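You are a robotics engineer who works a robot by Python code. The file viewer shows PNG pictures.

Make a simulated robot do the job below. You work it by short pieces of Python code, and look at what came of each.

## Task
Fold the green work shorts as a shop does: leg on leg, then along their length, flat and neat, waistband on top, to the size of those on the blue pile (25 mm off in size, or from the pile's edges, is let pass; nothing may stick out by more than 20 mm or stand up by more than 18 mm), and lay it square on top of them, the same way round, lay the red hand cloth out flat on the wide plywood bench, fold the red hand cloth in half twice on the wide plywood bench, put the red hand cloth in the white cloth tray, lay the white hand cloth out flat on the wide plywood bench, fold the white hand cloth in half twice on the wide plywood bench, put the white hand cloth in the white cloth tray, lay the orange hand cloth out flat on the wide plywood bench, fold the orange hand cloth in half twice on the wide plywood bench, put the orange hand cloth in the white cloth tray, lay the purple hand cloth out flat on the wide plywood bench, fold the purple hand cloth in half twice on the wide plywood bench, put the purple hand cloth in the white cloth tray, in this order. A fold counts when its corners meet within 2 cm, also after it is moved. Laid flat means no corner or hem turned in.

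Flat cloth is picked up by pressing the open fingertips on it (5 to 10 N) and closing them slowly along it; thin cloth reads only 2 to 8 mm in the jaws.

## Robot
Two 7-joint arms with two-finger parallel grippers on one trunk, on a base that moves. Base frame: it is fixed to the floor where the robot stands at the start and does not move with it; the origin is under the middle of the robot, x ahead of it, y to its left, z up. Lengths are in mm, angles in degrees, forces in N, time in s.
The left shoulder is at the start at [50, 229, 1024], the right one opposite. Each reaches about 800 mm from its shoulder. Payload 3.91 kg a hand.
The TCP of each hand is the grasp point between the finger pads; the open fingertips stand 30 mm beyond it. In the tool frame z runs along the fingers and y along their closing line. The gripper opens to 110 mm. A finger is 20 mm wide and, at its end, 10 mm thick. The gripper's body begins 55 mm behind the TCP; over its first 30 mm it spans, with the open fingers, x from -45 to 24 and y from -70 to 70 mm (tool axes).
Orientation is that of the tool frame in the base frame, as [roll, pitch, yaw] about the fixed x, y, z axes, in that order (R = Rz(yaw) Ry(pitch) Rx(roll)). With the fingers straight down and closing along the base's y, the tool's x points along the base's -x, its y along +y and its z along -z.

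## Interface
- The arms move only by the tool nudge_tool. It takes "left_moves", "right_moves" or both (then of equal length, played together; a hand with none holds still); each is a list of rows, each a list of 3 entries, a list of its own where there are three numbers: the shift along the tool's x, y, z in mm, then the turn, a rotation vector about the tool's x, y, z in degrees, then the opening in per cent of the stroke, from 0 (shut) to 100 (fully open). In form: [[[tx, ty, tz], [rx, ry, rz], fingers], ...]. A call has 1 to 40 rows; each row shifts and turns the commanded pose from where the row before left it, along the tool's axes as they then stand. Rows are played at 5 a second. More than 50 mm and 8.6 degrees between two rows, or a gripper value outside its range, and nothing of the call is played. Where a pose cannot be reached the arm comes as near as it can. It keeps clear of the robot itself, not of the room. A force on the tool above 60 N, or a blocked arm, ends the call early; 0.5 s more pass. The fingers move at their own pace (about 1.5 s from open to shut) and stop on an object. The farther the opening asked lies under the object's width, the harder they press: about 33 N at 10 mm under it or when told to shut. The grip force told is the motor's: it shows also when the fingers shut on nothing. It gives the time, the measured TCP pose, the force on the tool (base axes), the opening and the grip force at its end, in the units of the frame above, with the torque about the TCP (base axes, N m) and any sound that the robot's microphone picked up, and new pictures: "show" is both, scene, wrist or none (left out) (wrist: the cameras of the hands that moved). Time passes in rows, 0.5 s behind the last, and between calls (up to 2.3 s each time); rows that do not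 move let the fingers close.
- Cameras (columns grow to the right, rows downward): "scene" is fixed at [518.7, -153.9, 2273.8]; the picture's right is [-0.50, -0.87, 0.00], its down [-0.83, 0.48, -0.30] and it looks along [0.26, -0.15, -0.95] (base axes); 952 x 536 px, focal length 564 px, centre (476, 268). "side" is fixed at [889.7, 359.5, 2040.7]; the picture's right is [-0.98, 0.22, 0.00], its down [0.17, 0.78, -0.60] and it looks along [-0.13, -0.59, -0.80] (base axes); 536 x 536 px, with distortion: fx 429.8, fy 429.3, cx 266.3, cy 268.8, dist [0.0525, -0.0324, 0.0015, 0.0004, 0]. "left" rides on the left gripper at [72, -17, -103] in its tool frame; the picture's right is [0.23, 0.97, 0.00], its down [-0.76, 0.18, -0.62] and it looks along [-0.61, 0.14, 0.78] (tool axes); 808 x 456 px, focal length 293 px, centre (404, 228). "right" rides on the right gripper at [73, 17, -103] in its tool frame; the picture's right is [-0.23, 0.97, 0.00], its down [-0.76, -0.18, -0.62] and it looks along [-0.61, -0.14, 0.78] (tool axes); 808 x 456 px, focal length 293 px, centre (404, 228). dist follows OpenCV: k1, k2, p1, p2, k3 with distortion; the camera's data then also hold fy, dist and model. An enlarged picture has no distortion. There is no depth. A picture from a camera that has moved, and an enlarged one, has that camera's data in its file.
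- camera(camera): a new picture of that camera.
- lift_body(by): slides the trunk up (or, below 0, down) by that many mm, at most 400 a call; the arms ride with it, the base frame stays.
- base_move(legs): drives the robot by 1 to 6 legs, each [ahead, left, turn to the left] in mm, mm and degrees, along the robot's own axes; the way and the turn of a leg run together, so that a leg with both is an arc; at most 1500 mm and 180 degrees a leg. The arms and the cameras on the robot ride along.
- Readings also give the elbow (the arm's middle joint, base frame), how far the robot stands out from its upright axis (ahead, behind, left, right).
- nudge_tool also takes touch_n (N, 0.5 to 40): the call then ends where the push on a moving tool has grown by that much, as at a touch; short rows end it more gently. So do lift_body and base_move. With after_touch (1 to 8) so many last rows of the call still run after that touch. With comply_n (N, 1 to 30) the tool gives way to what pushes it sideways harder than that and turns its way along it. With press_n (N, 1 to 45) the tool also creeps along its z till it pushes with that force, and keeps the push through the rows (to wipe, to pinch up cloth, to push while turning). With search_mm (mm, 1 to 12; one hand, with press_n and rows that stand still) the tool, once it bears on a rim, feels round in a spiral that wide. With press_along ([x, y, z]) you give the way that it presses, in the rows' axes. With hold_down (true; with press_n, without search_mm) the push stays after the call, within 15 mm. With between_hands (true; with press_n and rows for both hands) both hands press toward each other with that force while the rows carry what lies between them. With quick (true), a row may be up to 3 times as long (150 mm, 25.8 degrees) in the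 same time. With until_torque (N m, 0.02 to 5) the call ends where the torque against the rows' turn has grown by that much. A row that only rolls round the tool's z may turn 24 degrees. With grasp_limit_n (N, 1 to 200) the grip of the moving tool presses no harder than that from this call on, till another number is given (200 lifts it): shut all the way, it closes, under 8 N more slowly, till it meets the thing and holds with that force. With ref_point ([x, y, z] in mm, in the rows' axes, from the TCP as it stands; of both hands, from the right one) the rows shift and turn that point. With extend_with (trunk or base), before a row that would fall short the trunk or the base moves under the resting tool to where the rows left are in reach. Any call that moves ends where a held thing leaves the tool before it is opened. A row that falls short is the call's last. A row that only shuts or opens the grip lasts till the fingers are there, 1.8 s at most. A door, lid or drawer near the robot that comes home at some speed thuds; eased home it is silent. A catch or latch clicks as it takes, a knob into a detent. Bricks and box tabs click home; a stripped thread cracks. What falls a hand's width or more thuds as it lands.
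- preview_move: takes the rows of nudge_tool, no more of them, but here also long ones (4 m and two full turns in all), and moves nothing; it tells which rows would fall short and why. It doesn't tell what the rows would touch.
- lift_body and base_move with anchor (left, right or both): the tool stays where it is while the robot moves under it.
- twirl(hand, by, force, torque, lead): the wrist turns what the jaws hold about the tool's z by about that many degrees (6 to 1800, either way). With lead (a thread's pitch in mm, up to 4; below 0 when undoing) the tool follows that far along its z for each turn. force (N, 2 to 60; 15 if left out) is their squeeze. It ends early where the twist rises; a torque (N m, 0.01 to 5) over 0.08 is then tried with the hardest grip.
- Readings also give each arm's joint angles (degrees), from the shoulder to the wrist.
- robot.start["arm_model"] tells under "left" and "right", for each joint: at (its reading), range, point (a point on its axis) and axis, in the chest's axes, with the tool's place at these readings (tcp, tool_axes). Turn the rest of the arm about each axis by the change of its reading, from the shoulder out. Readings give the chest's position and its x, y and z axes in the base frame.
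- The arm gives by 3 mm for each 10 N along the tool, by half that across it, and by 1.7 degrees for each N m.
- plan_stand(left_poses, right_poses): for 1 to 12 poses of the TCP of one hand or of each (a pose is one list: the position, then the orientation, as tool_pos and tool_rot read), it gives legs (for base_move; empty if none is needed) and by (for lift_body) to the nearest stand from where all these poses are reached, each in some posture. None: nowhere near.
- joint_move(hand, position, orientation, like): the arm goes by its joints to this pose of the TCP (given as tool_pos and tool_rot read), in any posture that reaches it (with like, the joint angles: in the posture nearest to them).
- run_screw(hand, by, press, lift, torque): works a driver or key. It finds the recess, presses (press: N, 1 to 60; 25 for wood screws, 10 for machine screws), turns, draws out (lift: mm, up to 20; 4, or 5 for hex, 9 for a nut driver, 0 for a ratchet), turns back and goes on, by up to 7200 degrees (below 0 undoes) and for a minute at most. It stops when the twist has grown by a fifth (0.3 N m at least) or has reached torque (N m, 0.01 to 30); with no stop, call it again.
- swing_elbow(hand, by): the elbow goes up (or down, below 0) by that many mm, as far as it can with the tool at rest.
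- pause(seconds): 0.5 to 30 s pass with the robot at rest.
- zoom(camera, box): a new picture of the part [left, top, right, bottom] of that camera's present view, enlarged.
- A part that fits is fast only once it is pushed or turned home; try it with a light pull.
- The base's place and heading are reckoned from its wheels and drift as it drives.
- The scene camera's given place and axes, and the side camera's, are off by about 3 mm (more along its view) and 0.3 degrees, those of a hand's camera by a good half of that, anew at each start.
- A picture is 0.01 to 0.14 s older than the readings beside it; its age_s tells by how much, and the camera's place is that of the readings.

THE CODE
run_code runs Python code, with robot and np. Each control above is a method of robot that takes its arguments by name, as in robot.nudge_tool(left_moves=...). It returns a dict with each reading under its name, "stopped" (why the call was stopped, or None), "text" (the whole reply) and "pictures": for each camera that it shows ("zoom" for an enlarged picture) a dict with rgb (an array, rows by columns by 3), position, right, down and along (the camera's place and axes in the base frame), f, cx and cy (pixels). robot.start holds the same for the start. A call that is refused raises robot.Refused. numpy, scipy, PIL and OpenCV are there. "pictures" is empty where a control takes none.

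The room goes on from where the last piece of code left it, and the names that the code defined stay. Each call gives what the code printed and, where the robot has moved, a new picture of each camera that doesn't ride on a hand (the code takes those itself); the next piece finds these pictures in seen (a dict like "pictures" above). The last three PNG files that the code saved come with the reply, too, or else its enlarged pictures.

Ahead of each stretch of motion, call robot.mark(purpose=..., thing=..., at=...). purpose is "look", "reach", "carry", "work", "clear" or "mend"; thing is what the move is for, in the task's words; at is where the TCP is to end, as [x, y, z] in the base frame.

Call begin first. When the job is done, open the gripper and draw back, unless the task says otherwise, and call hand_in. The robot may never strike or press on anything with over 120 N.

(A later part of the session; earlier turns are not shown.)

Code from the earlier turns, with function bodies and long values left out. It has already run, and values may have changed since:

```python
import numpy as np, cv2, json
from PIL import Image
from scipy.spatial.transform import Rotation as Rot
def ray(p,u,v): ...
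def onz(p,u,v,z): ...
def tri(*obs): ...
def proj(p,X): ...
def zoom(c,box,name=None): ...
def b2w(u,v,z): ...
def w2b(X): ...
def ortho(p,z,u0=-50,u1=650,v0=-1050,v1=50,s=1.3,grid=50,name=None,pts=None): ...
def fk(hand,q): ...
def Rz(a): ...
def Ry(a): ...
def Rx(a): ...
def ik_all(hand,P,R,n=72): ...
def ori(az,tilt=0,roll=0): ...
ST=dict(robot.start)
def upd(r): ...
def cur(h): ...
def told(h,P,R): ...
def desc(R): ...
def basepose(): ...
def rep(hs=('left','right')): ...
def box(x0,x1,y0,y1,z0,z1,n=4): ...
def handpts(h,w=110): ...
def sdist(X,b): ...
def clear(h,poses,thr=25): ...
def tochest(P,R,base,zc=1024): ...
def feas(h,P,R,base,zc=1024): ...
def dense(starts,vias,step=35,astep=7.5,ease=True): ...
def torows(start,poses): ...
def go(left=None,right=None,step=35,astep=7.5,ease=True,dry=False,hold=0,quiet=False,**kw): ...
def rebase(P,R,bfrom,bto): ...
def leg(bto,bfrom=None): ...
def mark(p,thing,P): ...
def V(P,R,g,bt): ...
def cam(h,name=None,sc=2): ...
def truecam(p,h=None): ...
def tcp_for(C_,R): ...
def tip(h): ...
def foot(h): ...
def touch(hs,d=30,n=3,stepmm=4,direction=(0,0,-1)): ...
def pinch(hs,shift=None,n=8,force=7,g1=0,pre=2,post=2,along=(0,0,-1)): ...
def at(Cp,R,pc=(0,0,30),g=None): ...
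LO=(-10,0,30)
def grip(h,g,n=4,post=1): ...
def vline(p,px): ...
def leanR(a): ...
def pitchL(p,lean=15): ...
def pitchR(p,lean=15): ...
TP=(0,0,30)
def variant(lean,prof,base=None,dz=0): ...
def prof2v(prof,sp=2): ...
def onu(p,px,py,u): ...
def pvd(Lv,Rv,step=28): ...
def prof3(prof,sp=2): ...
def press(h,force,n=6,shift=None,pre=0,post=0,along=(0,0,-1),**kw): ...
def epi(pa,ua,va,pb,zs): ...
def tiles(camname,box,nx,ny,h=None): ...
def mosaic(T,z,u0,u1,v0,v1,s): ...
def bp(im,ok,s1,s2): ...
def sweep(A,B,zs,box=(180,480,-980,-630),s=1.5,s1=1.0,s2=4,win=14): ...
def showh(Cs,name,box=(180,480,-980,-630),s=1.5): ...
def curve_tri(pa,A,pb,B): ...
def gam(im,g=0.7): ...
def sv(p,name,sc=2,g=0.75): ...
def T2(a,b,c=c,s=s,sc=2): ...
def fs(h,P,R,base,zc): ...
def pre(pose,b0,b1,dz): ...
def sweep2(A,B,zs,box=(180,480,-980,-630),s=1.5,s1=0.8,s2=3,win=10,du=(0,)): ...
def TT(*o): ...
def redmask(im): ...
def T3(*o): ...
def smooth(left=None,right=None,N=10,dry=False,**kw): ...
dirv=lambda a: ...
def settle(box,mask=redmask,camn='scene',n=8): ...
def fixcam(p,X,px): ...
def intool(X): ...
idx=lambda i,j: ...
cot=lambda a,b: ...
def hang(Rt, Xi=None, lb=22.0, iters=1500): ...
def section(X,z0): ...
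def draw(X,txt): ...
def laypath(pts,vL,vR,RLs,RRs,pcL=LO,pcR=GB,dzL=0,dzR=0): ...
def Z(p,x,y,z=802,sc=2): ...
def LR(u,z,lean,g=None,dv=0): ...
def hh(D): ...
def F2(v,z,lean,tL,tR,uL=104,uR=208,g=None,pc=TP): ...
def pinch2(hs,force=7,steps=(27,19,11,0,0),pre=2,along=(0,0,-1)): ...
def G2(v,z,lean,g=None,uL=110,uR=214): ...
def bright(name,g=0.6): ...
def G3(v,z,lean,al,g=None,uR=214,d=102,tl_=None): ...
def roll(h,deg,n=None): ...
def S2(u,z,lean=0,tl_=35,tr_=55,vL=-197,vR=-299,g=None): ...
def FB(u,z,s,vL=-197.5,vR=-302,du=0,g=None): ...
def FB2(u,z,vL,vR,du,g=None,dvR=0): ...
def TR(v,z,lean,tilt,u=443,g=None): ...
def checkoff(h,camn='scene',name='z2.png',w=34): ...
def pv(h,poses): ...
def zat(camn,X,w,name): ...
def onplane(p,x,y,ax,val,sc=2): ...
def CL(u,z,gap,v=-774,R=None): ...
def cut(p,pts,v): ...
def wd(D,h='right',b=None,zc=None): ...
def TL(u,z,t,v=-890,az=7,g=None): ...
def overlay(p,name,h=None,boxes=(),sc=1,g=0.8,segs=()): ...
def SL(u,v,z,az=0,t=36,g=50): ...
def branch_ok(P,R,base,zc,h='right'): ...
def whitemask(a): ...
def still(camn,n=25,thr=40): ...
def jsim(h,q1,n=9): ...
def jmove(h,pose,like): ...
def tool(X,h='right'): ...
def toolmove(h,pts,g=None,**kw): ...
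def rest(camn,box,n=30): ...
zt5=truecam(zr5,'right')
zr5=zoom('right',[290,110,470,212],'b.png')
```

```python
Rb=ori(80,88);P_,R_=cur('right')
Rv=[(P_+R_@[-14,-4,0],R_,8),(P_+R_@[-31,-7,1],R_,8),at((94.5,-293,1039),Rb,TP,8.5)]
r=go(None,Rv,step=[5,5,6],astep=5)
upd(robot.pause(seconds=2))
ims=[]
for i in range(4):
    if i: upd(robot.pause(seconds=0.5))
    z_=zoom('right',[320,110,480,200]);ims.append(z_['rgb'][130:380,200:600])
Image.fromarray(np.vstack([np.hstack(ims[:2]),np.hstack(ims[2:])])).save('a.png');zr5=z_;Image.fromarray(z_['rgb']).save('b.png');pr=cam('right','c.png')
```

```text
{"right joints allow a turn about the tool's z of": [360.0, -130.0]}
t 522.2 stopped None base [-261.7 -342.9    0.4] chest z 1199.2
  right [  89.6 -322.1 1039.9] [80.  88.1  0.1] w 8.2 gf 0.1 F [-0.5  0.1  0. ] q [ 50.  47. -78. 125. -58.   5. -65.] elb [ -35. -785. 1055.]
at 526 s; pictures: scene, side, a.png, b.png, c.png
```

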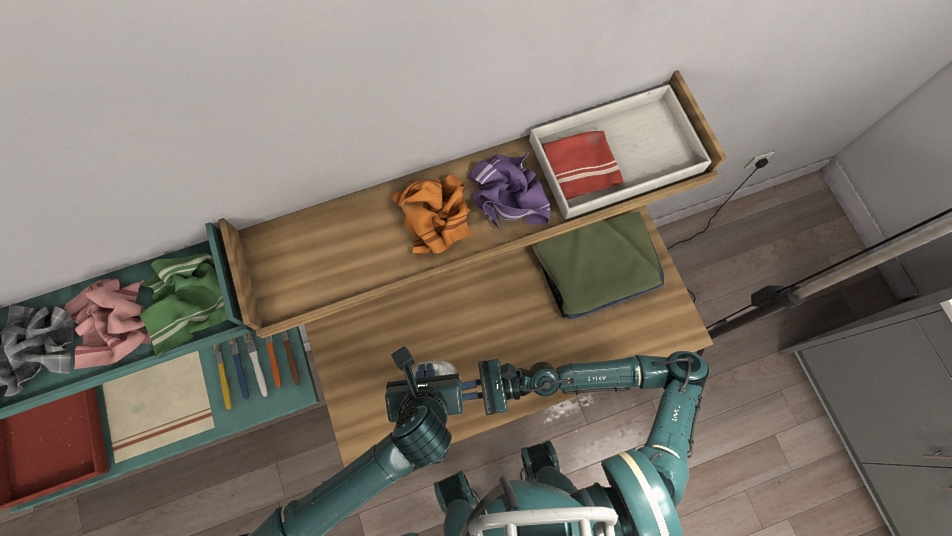

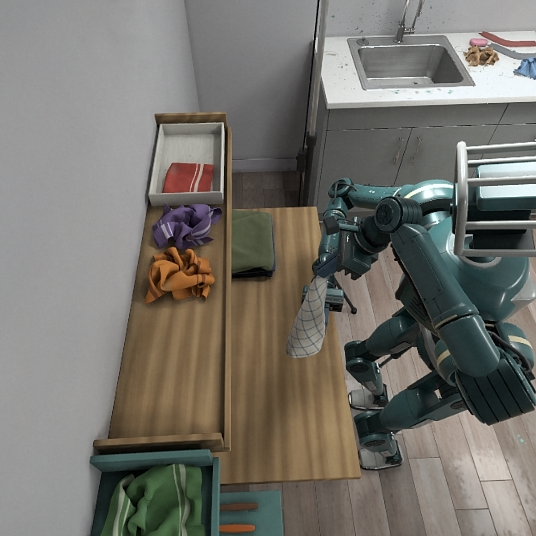

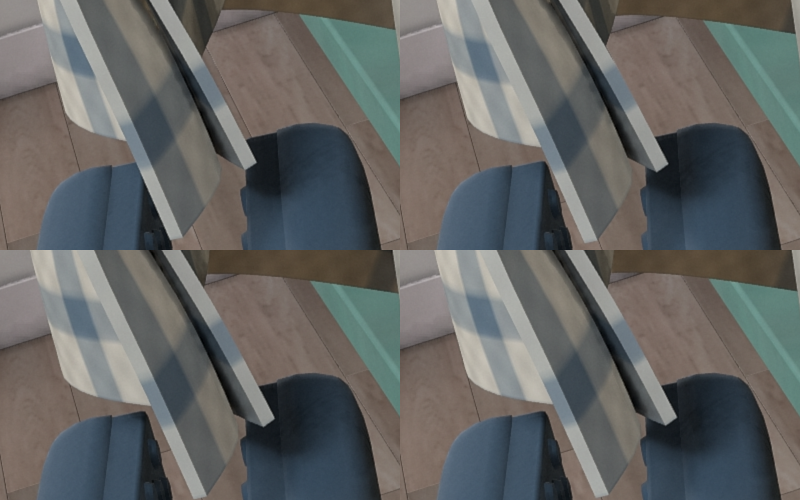

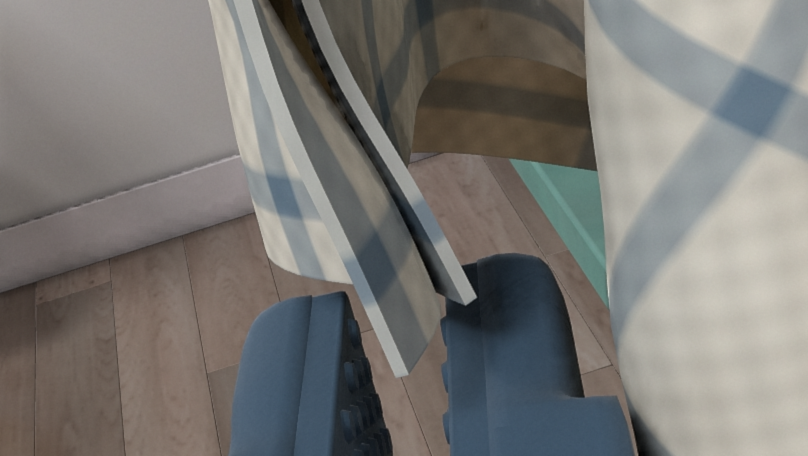

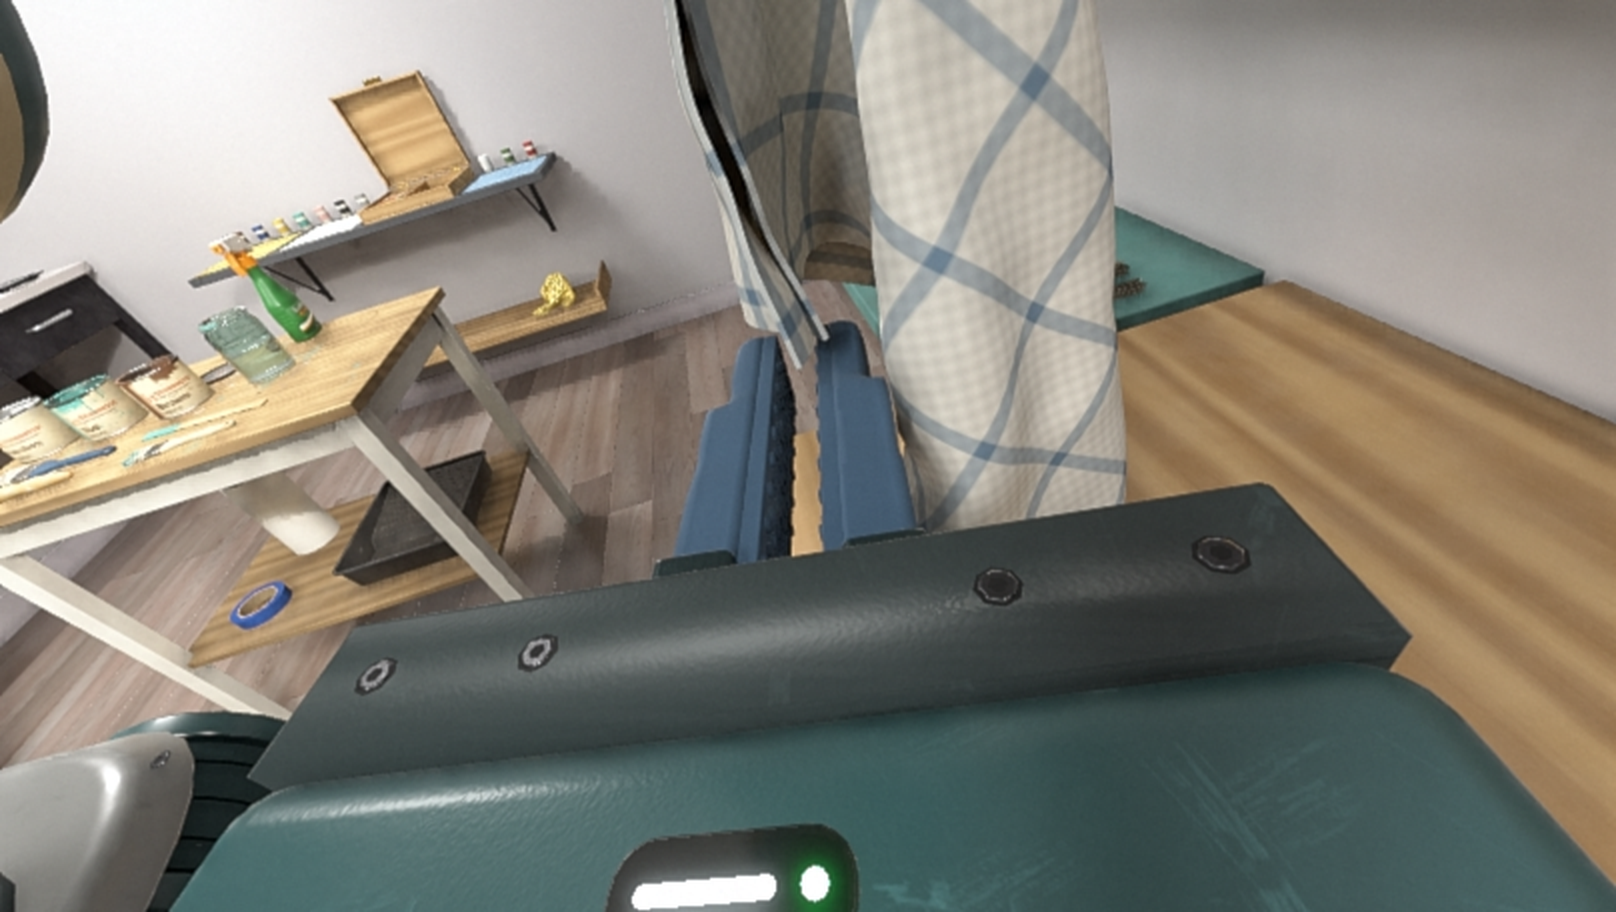

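```python
zt5=truecam(zr5,'right')
for nm,q,z in[('B',(466,302),1057),('B touch',(436,290),1057),('B in1',(409,165),1056),('B in2',(418,95),1055),('B arch',(480,57),1054),('D',(398,376),1056),('Dbulge',(438,315),1056),('Dback',(350,283),1055),('Dfar',(270,260),1054)]:
    X=Z(zt5,*q,z,1);print(nm,X,tool(X))
print(ST['right_gripper_width'],tip('right'))
```

```text
B [  97.4 -316.2 1057. ] [17.3  6.9  6.6]
B touch [  95.5 -312.7 1057. ] [17.4  4.4  9.8]
B in1 [  97.8 -284.4 1056. ] [17.4  1.8 38. ]
B in2 [ 102.  -264.9 1055. ] [17.   2.5 58. ]
B arch [ 110.7 -256.8 1054. ] [16.4  9.7 67.5]
D [  90.2 -322.6 1056. ] [16.1  0.9 -0.9]
Dbulge [  95.  -315.1 1056. ] [16.4  4.4  7.3]
Dback [  88.8 -303.  1055. ] [15.7 -3.8 18.2]
Dfar [  82.  -291.6 1054. ] [ 15.  -12.5  28.3]
8.2 [  94.5 -292.6 1038.9]
at 526 s; pictures: none, as the robot has not moved
```

```python
import inspect
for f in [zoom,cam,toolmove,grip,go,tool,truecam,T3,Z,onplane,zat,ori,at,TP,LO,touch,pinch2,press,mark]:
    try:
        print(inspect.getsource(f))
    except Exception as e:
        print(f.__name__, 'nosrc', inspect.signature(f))
print(rep() if True else '')
```

```text
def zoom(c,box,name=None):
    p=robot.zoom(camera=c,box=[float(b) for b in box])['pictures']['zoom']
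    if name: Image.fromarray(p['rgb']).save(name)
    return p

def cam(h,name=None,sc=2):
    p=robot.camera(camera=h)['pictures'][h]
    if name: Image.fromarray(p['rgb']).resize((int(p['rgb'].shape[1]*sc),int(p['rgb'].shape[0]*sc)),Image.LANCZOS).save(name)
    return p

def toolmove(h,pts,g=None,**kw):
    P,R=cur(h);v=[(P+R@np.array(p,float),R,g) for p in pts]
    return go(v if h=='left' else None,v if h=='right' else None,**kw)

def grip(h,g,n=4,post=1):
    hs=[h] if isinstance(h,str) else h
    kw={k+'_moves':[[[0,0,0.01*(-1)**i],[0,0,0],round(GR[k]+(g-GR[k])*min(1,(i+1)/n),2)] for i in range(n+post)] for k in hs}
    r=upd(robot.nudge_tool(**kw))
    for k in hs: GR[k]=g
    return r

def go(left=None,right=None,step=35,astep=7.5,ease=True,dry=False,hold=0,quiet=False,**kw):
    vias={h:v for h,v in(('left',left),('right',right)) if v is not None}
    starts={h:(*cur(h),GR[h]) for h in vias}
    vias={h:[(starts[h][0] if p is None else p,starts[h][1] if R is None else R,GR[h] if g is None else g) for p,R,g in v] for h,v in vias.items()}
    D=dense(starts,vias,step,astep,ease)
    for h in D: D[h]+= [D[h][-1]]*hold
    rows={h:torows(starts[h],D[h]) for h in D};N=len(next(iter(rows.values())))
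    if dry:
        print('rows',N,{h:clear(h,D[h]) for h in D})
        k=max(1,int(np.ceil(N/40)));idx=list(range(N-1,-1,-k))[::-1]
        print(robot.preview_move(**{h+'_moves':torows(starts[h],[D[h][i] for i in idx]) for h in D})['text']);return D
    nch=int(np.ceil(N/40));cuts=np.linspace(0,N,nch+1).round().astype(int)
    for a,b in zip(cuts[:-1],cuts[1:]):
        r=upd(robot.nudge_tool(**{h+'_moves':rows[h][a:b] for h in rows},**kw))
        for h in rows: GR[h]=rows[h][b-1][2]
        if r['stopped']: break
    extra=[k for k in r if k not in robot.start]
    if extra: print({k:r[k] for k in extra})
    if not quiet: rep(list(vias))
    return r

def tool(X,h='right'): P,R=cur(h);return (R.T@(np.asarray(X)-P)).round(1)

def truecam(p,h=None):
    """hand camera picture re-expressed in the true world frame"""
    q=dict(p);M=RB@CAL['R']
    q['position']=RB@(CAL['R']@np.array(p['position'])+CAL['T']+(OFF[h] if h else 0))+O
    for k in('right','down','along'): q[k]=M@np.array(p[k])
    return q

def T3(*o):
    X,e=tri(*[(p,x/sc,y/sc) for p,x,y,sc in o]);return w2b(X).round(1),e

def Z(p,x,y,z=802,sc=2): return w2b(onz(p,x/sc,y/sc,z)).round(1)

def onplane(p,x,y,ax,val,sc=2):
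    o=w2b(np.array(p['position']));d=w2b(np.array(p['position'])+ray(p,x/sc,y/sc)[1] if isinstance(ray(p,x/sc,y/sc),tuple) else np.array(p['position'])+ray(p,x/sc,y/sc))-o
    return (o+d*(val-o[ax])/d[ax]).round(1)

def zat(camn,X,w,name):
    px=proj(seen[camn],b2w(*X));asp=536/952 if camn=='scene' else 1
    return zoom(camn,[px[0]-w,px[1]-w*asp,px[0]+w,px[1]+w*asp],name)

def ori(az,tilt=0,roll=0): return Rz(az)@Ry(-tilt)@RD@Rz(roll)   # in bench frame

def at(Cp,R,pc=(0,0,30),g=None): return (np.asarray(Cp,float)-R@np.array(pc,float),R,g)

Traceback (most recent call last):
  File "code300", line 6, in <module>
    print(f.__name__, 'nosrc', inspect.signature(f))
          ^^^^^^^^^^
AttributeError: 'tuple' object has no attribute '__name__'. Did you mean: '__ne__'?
at 526 s; pictures: none, as the robot has not moved
```

```python
pr=cam('right','r.png')
pz=zoom('right',[320,110,480,200],'z1.png')
ps=zat('side',(100,-315,1080),60,'z2.png')
print(pz['rgb'].shape)
```

```text
(456, 808, 3)
at 526 s; pictures: r.png, z1.png, z2.png
```

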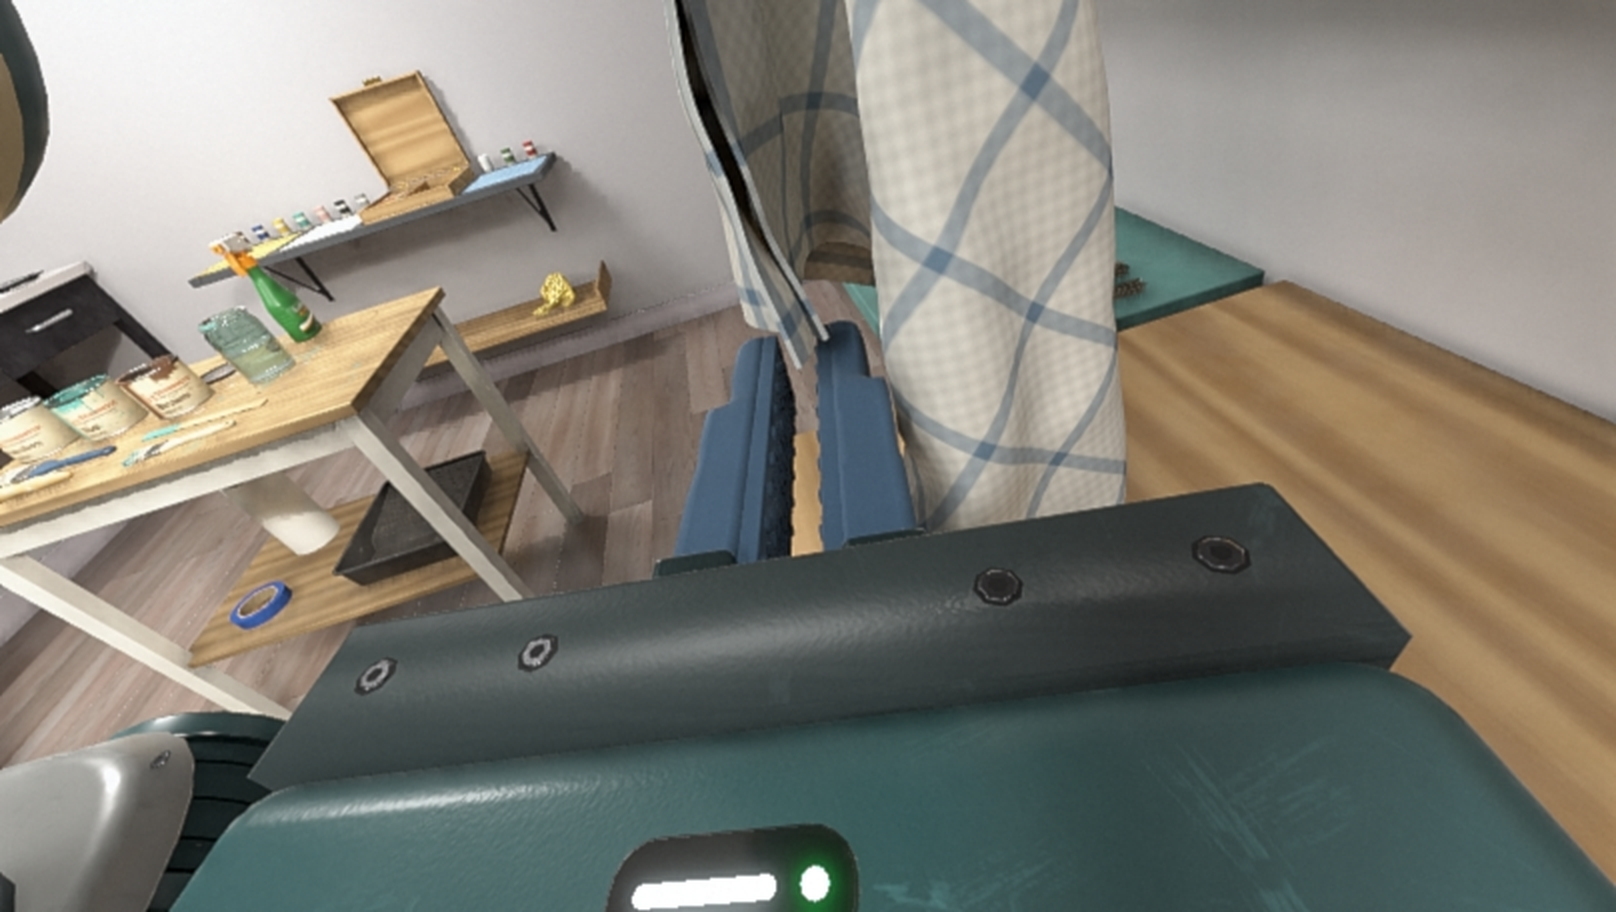

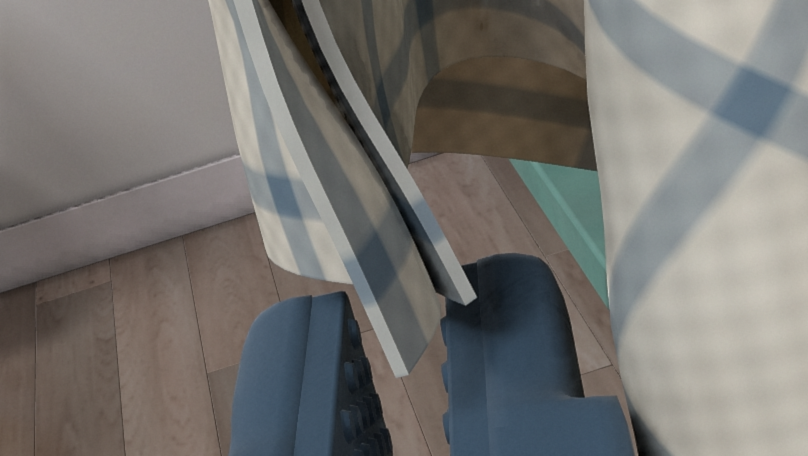

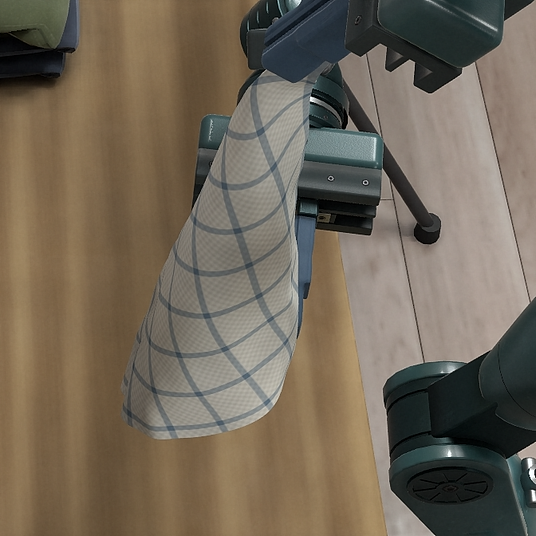

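```python
print(TP,LO,cur('right')[0],tip('right'))
pl=cam('left','l.png')
psc=zat('scene',(110,-325,1020),70,'z2.png')
print(w2b(np.array(seen['scene']['position'])),w2b(np.array(seen['side']['position'])))
```

```text
(0, 0, 30) (-10, 0, 30) [  89.3 -322.1 1039.9] [  94.5 -292.6 1038.9]
[ -17.3 -327.1 2273.8] [ 260.   242.4 2040.7]
at 526 s; pictures: l.png, z2.png
```

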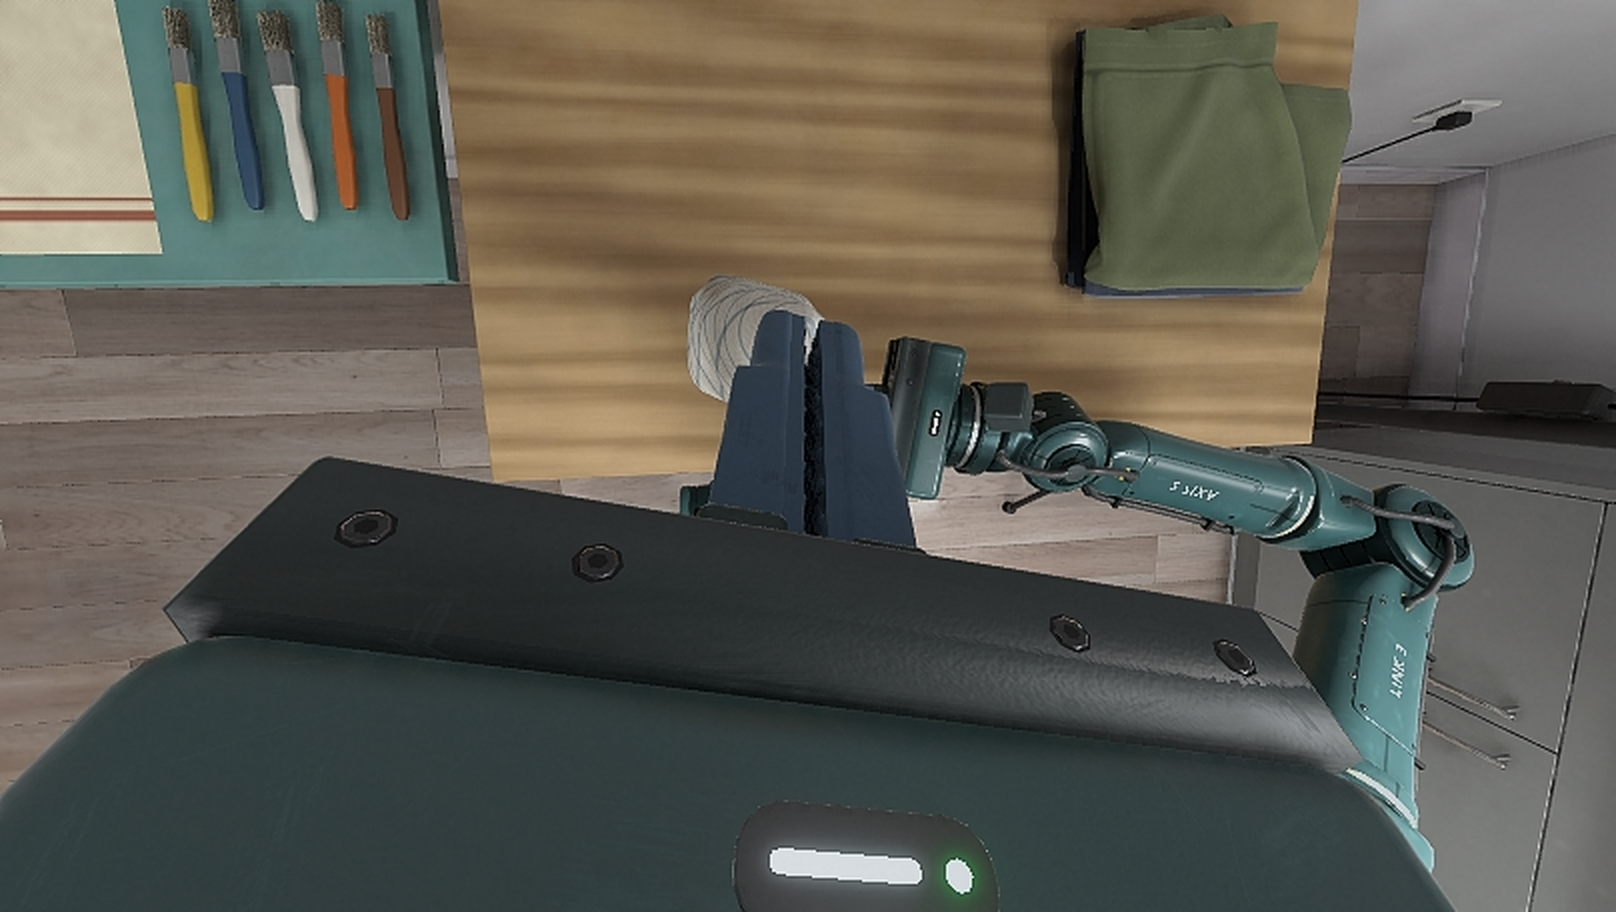

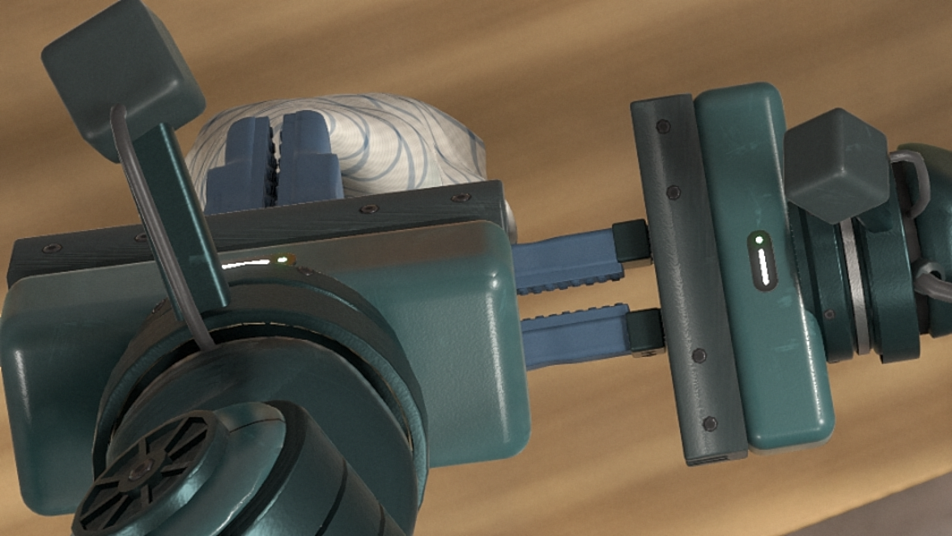

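```python
P0,R0=cur('right')
def F0(x,y,z,th,g=None): return at(P0+R0@np.array([x,y,z],float),R0@Ry(th),(10,0,30),g)
print(desc(F0(10,3.85,36,21)[1]))
D=go(None,[F0(11,3.85,36,21)],step=12,astep=5,dry=True);print(wd(D))
```

```text
[ 79.9 109.1   0.2]
rows 6 {'right': {}}
every row is in reach
[317, 327, 338, 350, 362, 367]
at 526 s; pictures: scene, side
```

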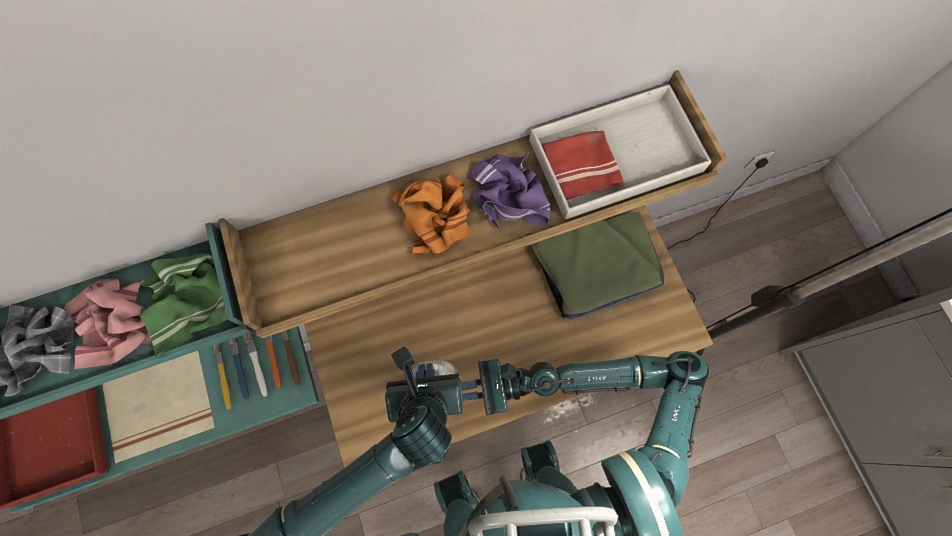

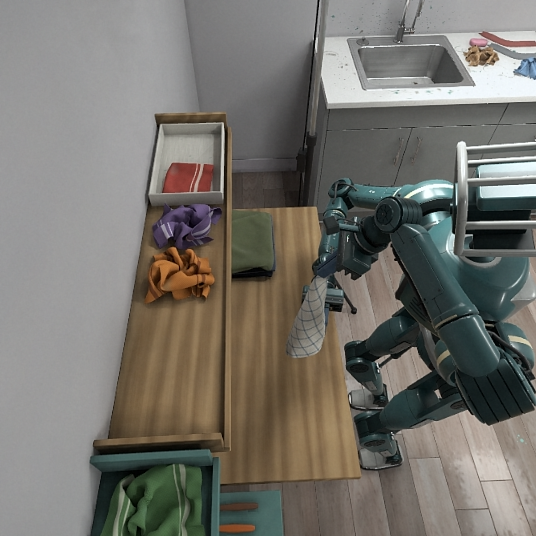

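```python
mark('reach','white hand cloth',F0(27,3.85,36,21)[0])
go(None,[F0(11,3.85,36,21)],step=12,astep=5)
pz1=rest('right',[320,110,480,200],6);Image.fromarray(pz1['rgb']).save('z1.png')
pr1=cam('right','r.png')
```

```text
{"right joints allow a turn about the tool's z of": [360.0, -90.0]}
t 527.6 stopped None base [-261.7 -342.9    0.4] chest z 1199.2
  right [  94.1 -312.4 1030.8] [ 79.8 109.2   0.2] w 8.2 gf 0.0 F [-0.7  0.6  0.2] q [ 12.  26. -43. 113. -46.  31. -98.] elb [-141. -696.  922.]
0
at 528 s; pictures: scene, side, z1.png, r.png
```

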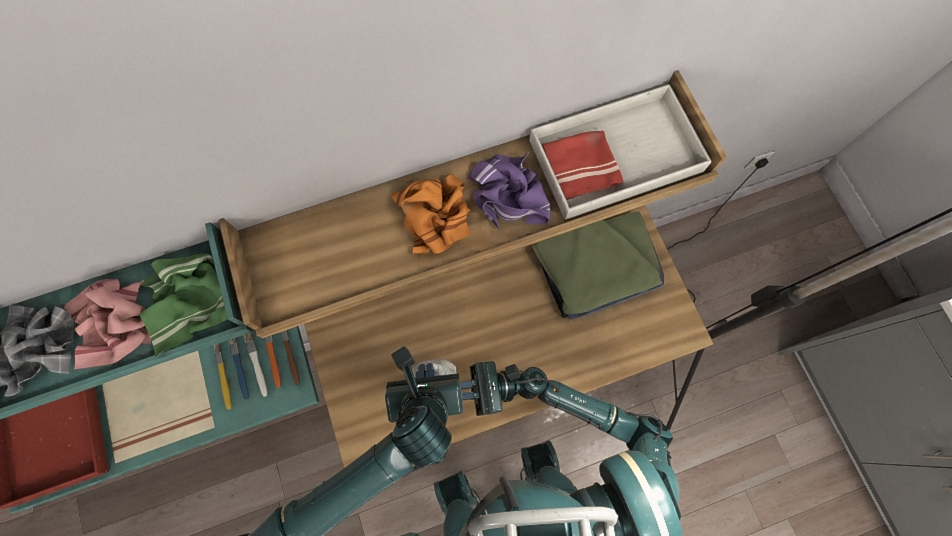

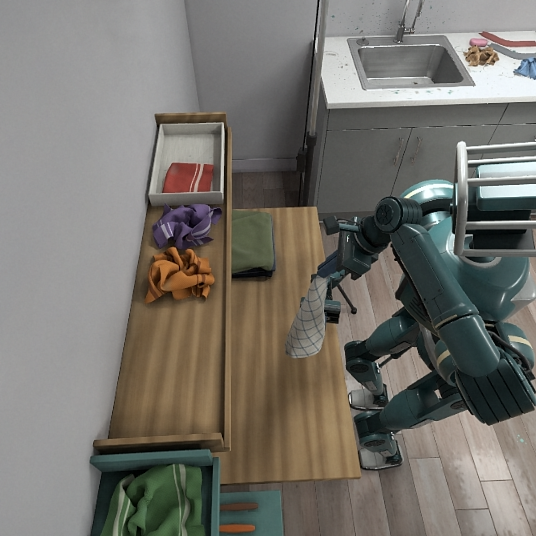

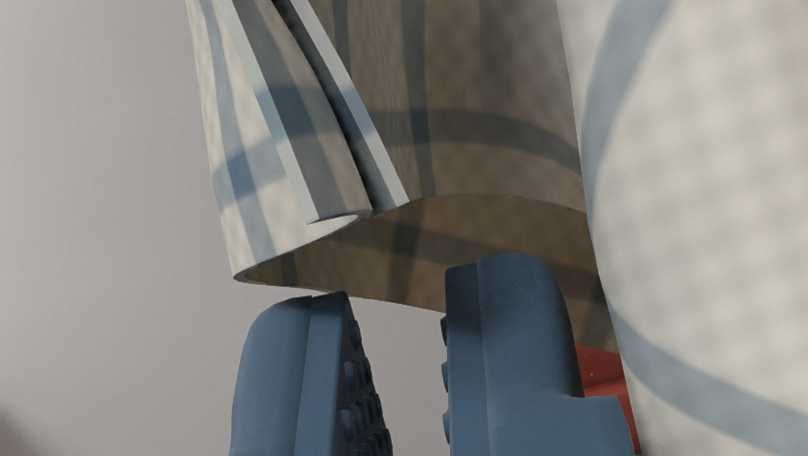

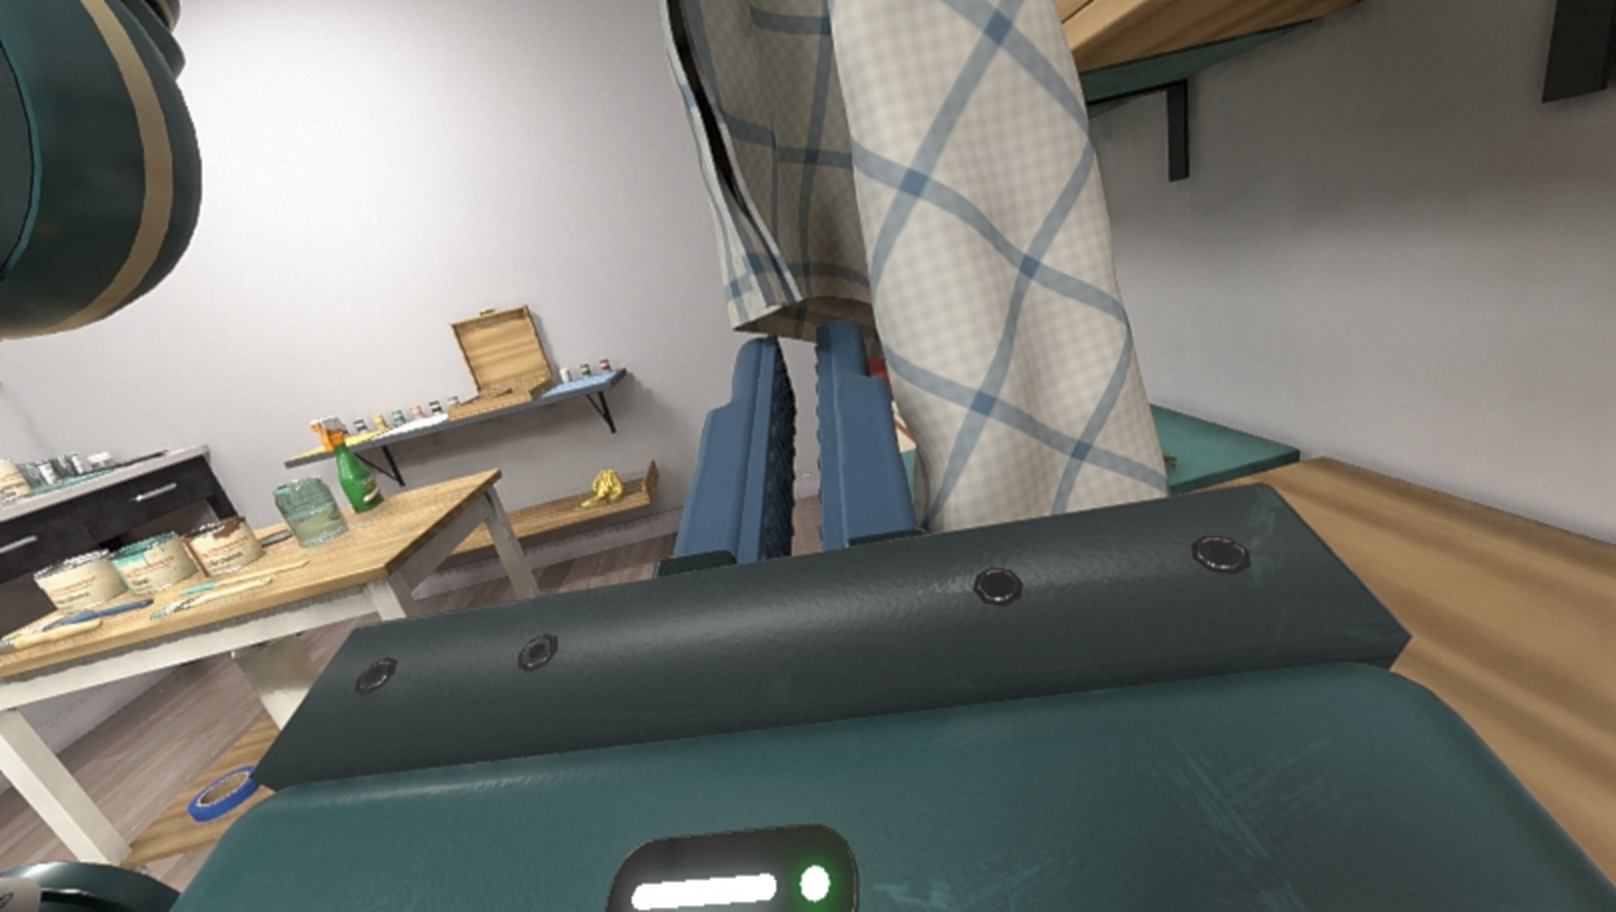

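```python
def toolraw(X,h='right'):
    P=np.array(ST[h+'_tool_pos'],float);R=Rot.from_euler('xyz',ST[h+'_tool_rot'],degrees=True).as_matrix()
    return (R.T@(np.asarray(X)-P)).round(1)
for nm,a,b in [('Bc',(470,302),(403,205)),('Dc',(403,376),(312,221)),('Dbulge',(438,332),(368,212)),('Dfold',(270,257),(235,279)),('Bstripe',(437,62),(427,195)),('Dstripe',(310,277),(268,262))]:
    X,e=tri((pz,*a),(pz1,*b));print(nm,toolraw(X),np.round(e,1))
# pad planes
for nm,a in [('near pad tip',(347,293)),('far pad tip',(446,268))]:
    d=ray(pz1,*a);d=d[1] if isinstance(d,tuple) else d
    o=toolraw(pz1['position']);dd=toolraw(np.array(pz1['position'])+d*100)-o
    print(nm,(o+dd*(10-o[0])/dd[0]).round(1))
```

```text
Bc [28.2  4.3  3.4] [0.1 0.1]
Dc [32.7 -0.9 -6.4] [0.2 0.2]
Dbulge [29.9  1.9 -0.4] [0.1 0.1]
Dfold [ 14.9 -15.9  26.3] [0. 0.]
Bstripe [ 4.3  1.1 61.3] [0.5 0.5]
Dstripe [ 19.4 -10.6  18.2] [0.2 0.2]
near pad tip [10.  -6.1 28.5]
far pad tip [10.   3.8 29.4]
at 528 s; pictures: none, as the robot has not moved
```

```python
toolmove('right',[(3,1.2,0),(20,1.2,0)],step=6)
pz2=rest('right',[320,90,480,200],6);Image.fromarray(pz2['rgb']).save('z1.png')
pr2=cam('right','r.png')
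```

```text
{"right joints allow a turn about the tool's z of": [360.0, -90.0]}
t 529.0 stopped None base [-261.7 -342.9    0.4] chest z 1199.2
  right [  94.6 -318.8 1049.4] [ 79.8 109.1   0.2] w 8.2 gf 0.1 F [-1.   0.4  0.2] q [ 13.  28. -43. 116. -46.  28. -95.] elb [-134. -707.  930.]
20610 11128 3048 16226 8647
at 531 s; pictures: scene, side, z1.png, r.png
```

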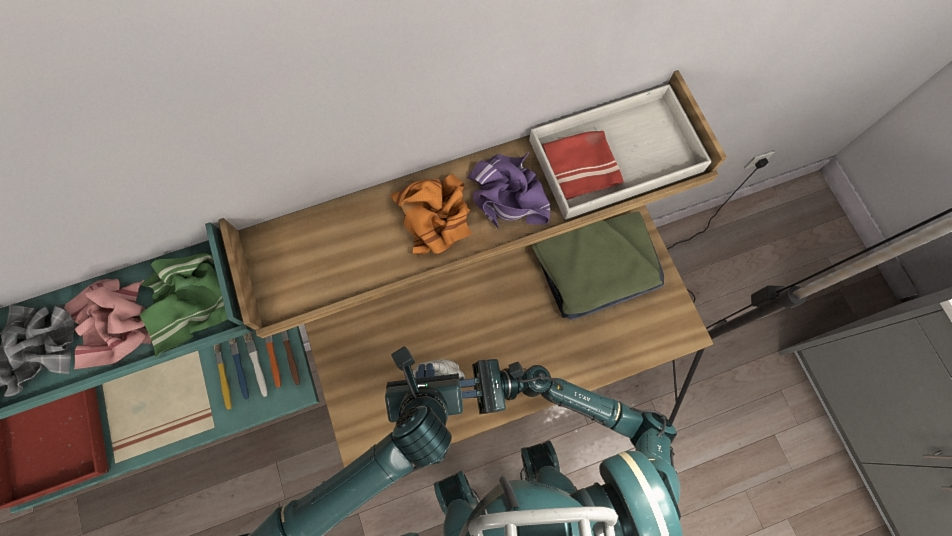

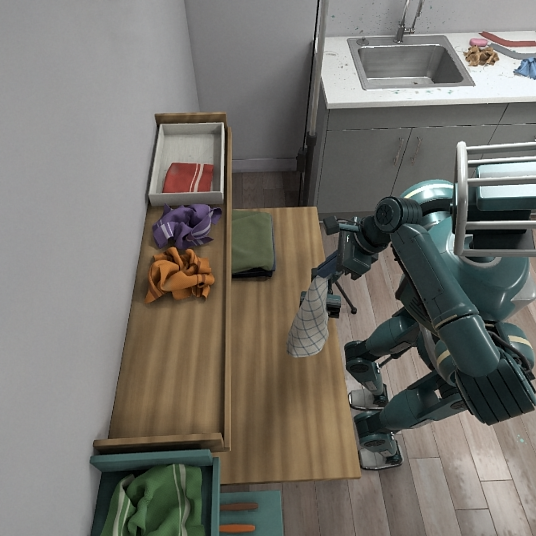

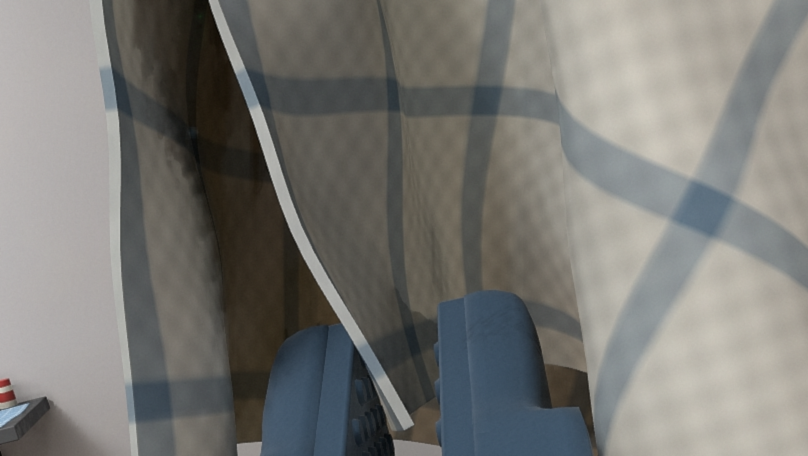

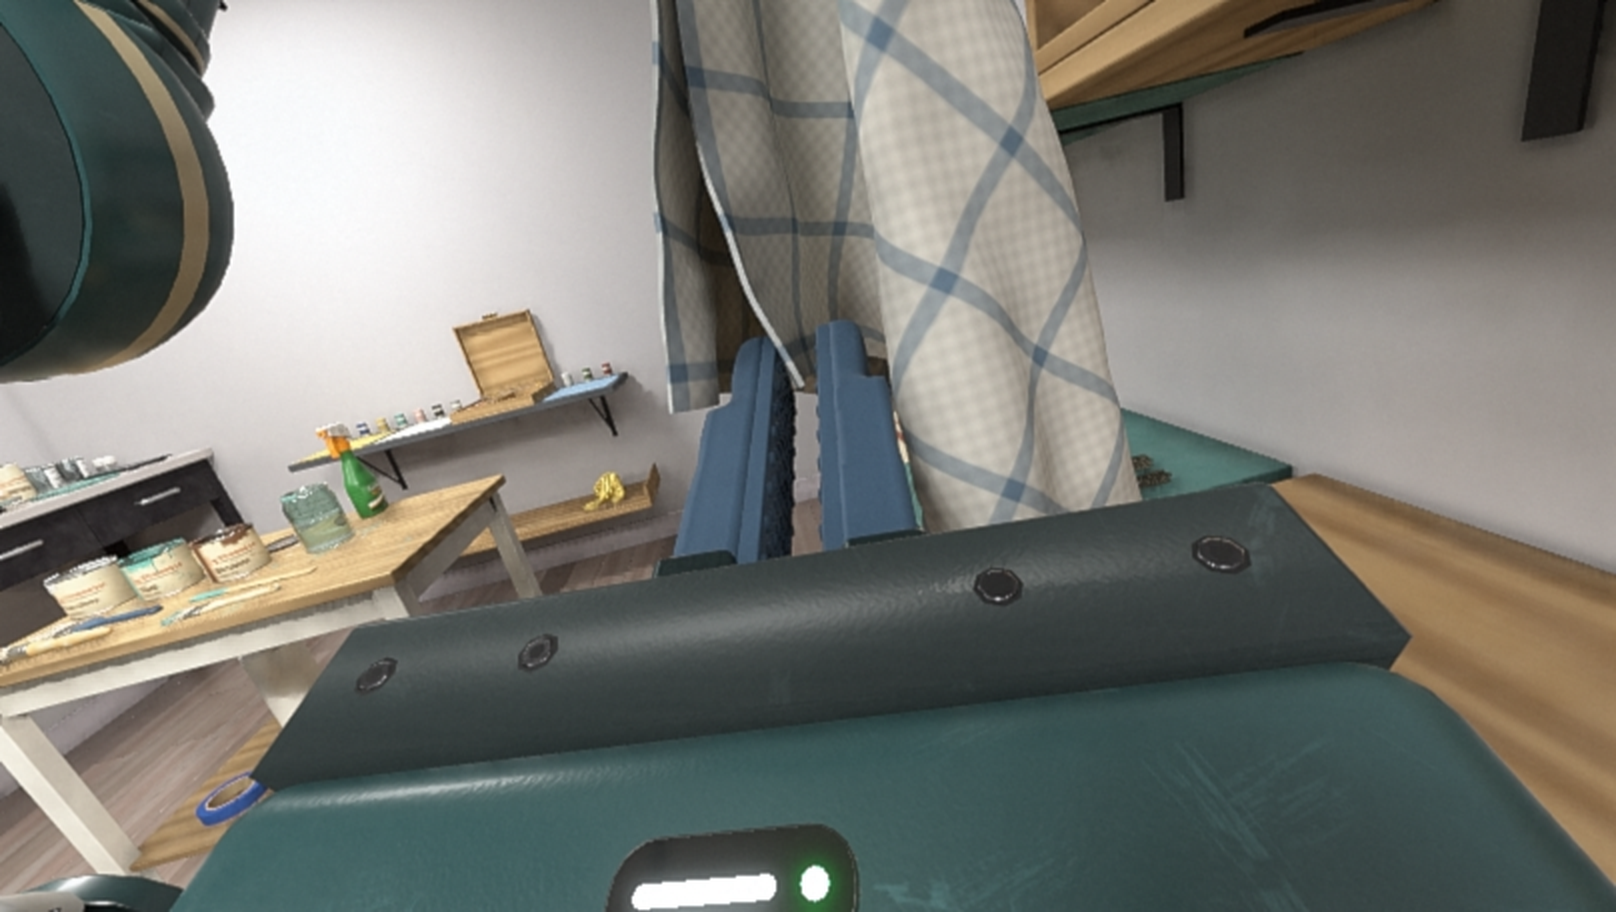

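```python
pz3=rest('right',[340,130,460,220],8);Image.fromarray(pz3['rgb']).save('z1.png')
def raytool(p,x,y,ax,vals):
    d=ray(p,x,y);d=d[1] if isinstance(d,tuple) else d
    o=toolraw(p['position']);dd=toolraw(np.array(p['position'])+d*1000)-o
    return [(o+dd*(v-o[ax])/dd[ax]).round(1) for v in vals]
print(raytool(pz2,402,428,0,[10,5,0,-5,-10]))
print(raytool(pz2,358,348,0,[25,20,15,10]))
```

```text
0 [array([10. , -0.5,  2.2]), array([ 5. , -1.8, 10.5]), array([ 0. , -3.1, 18.9]), array([-5. , -4.5, 27.3]), array([-10. ,  -5.8,  35.6])]
[array([25. , -0.6, -8.2]), array([20. , -2.4,  1.7]), array([15. , -4.2, 11.6]), array([10. , -5.9, 21.5])]
at 531 s; pictures: z1.png
```

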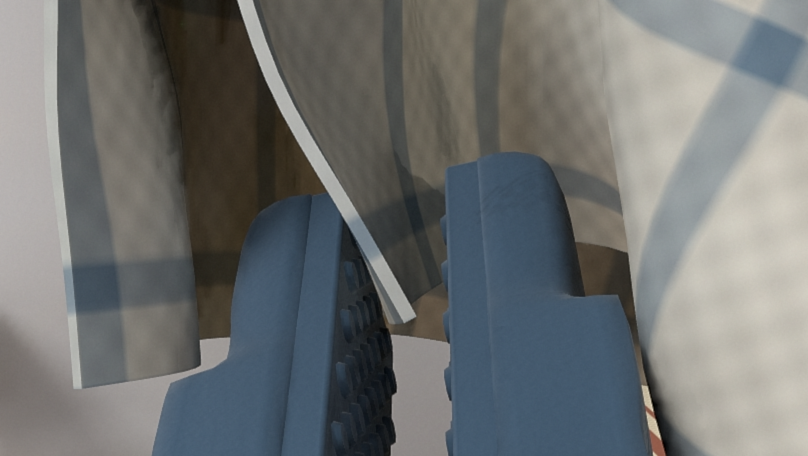

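```python
toolmove('right',[(11,-0.3,0)],step=6,quiet=True)
grip('right',0,n=1,post=2);rep()
pz4=zoom('right',[320,110,480,220],'z1.png')
```

```text
{"right joints allow a turn about the tool's z of": [360.0, -100.0]}
t 537.6 stopped None base [-261.7 -342.9    0.4] chest z 1199.2
  left [ 108.9 -293.7 1341.1] [-11.7  30.5   0. ] w 2.1 gf 24.7 F [-0.9  0.3 -1.6] q [ 152.   31. -100.  105.  -60.   84.   61.] elb [ -79.   26. 1441.]
  right [  93.7 -322.2 1059.5] [ 79.7 109.1   0.2] w 2.0 gf 17.7 F [-0.4  0.5  0.4] q [ 14.  29. -43. 118. -46.  27. -93.] elb [-129. -712.  934.]
at 538 s; pictures: scene, side, z1.png
```

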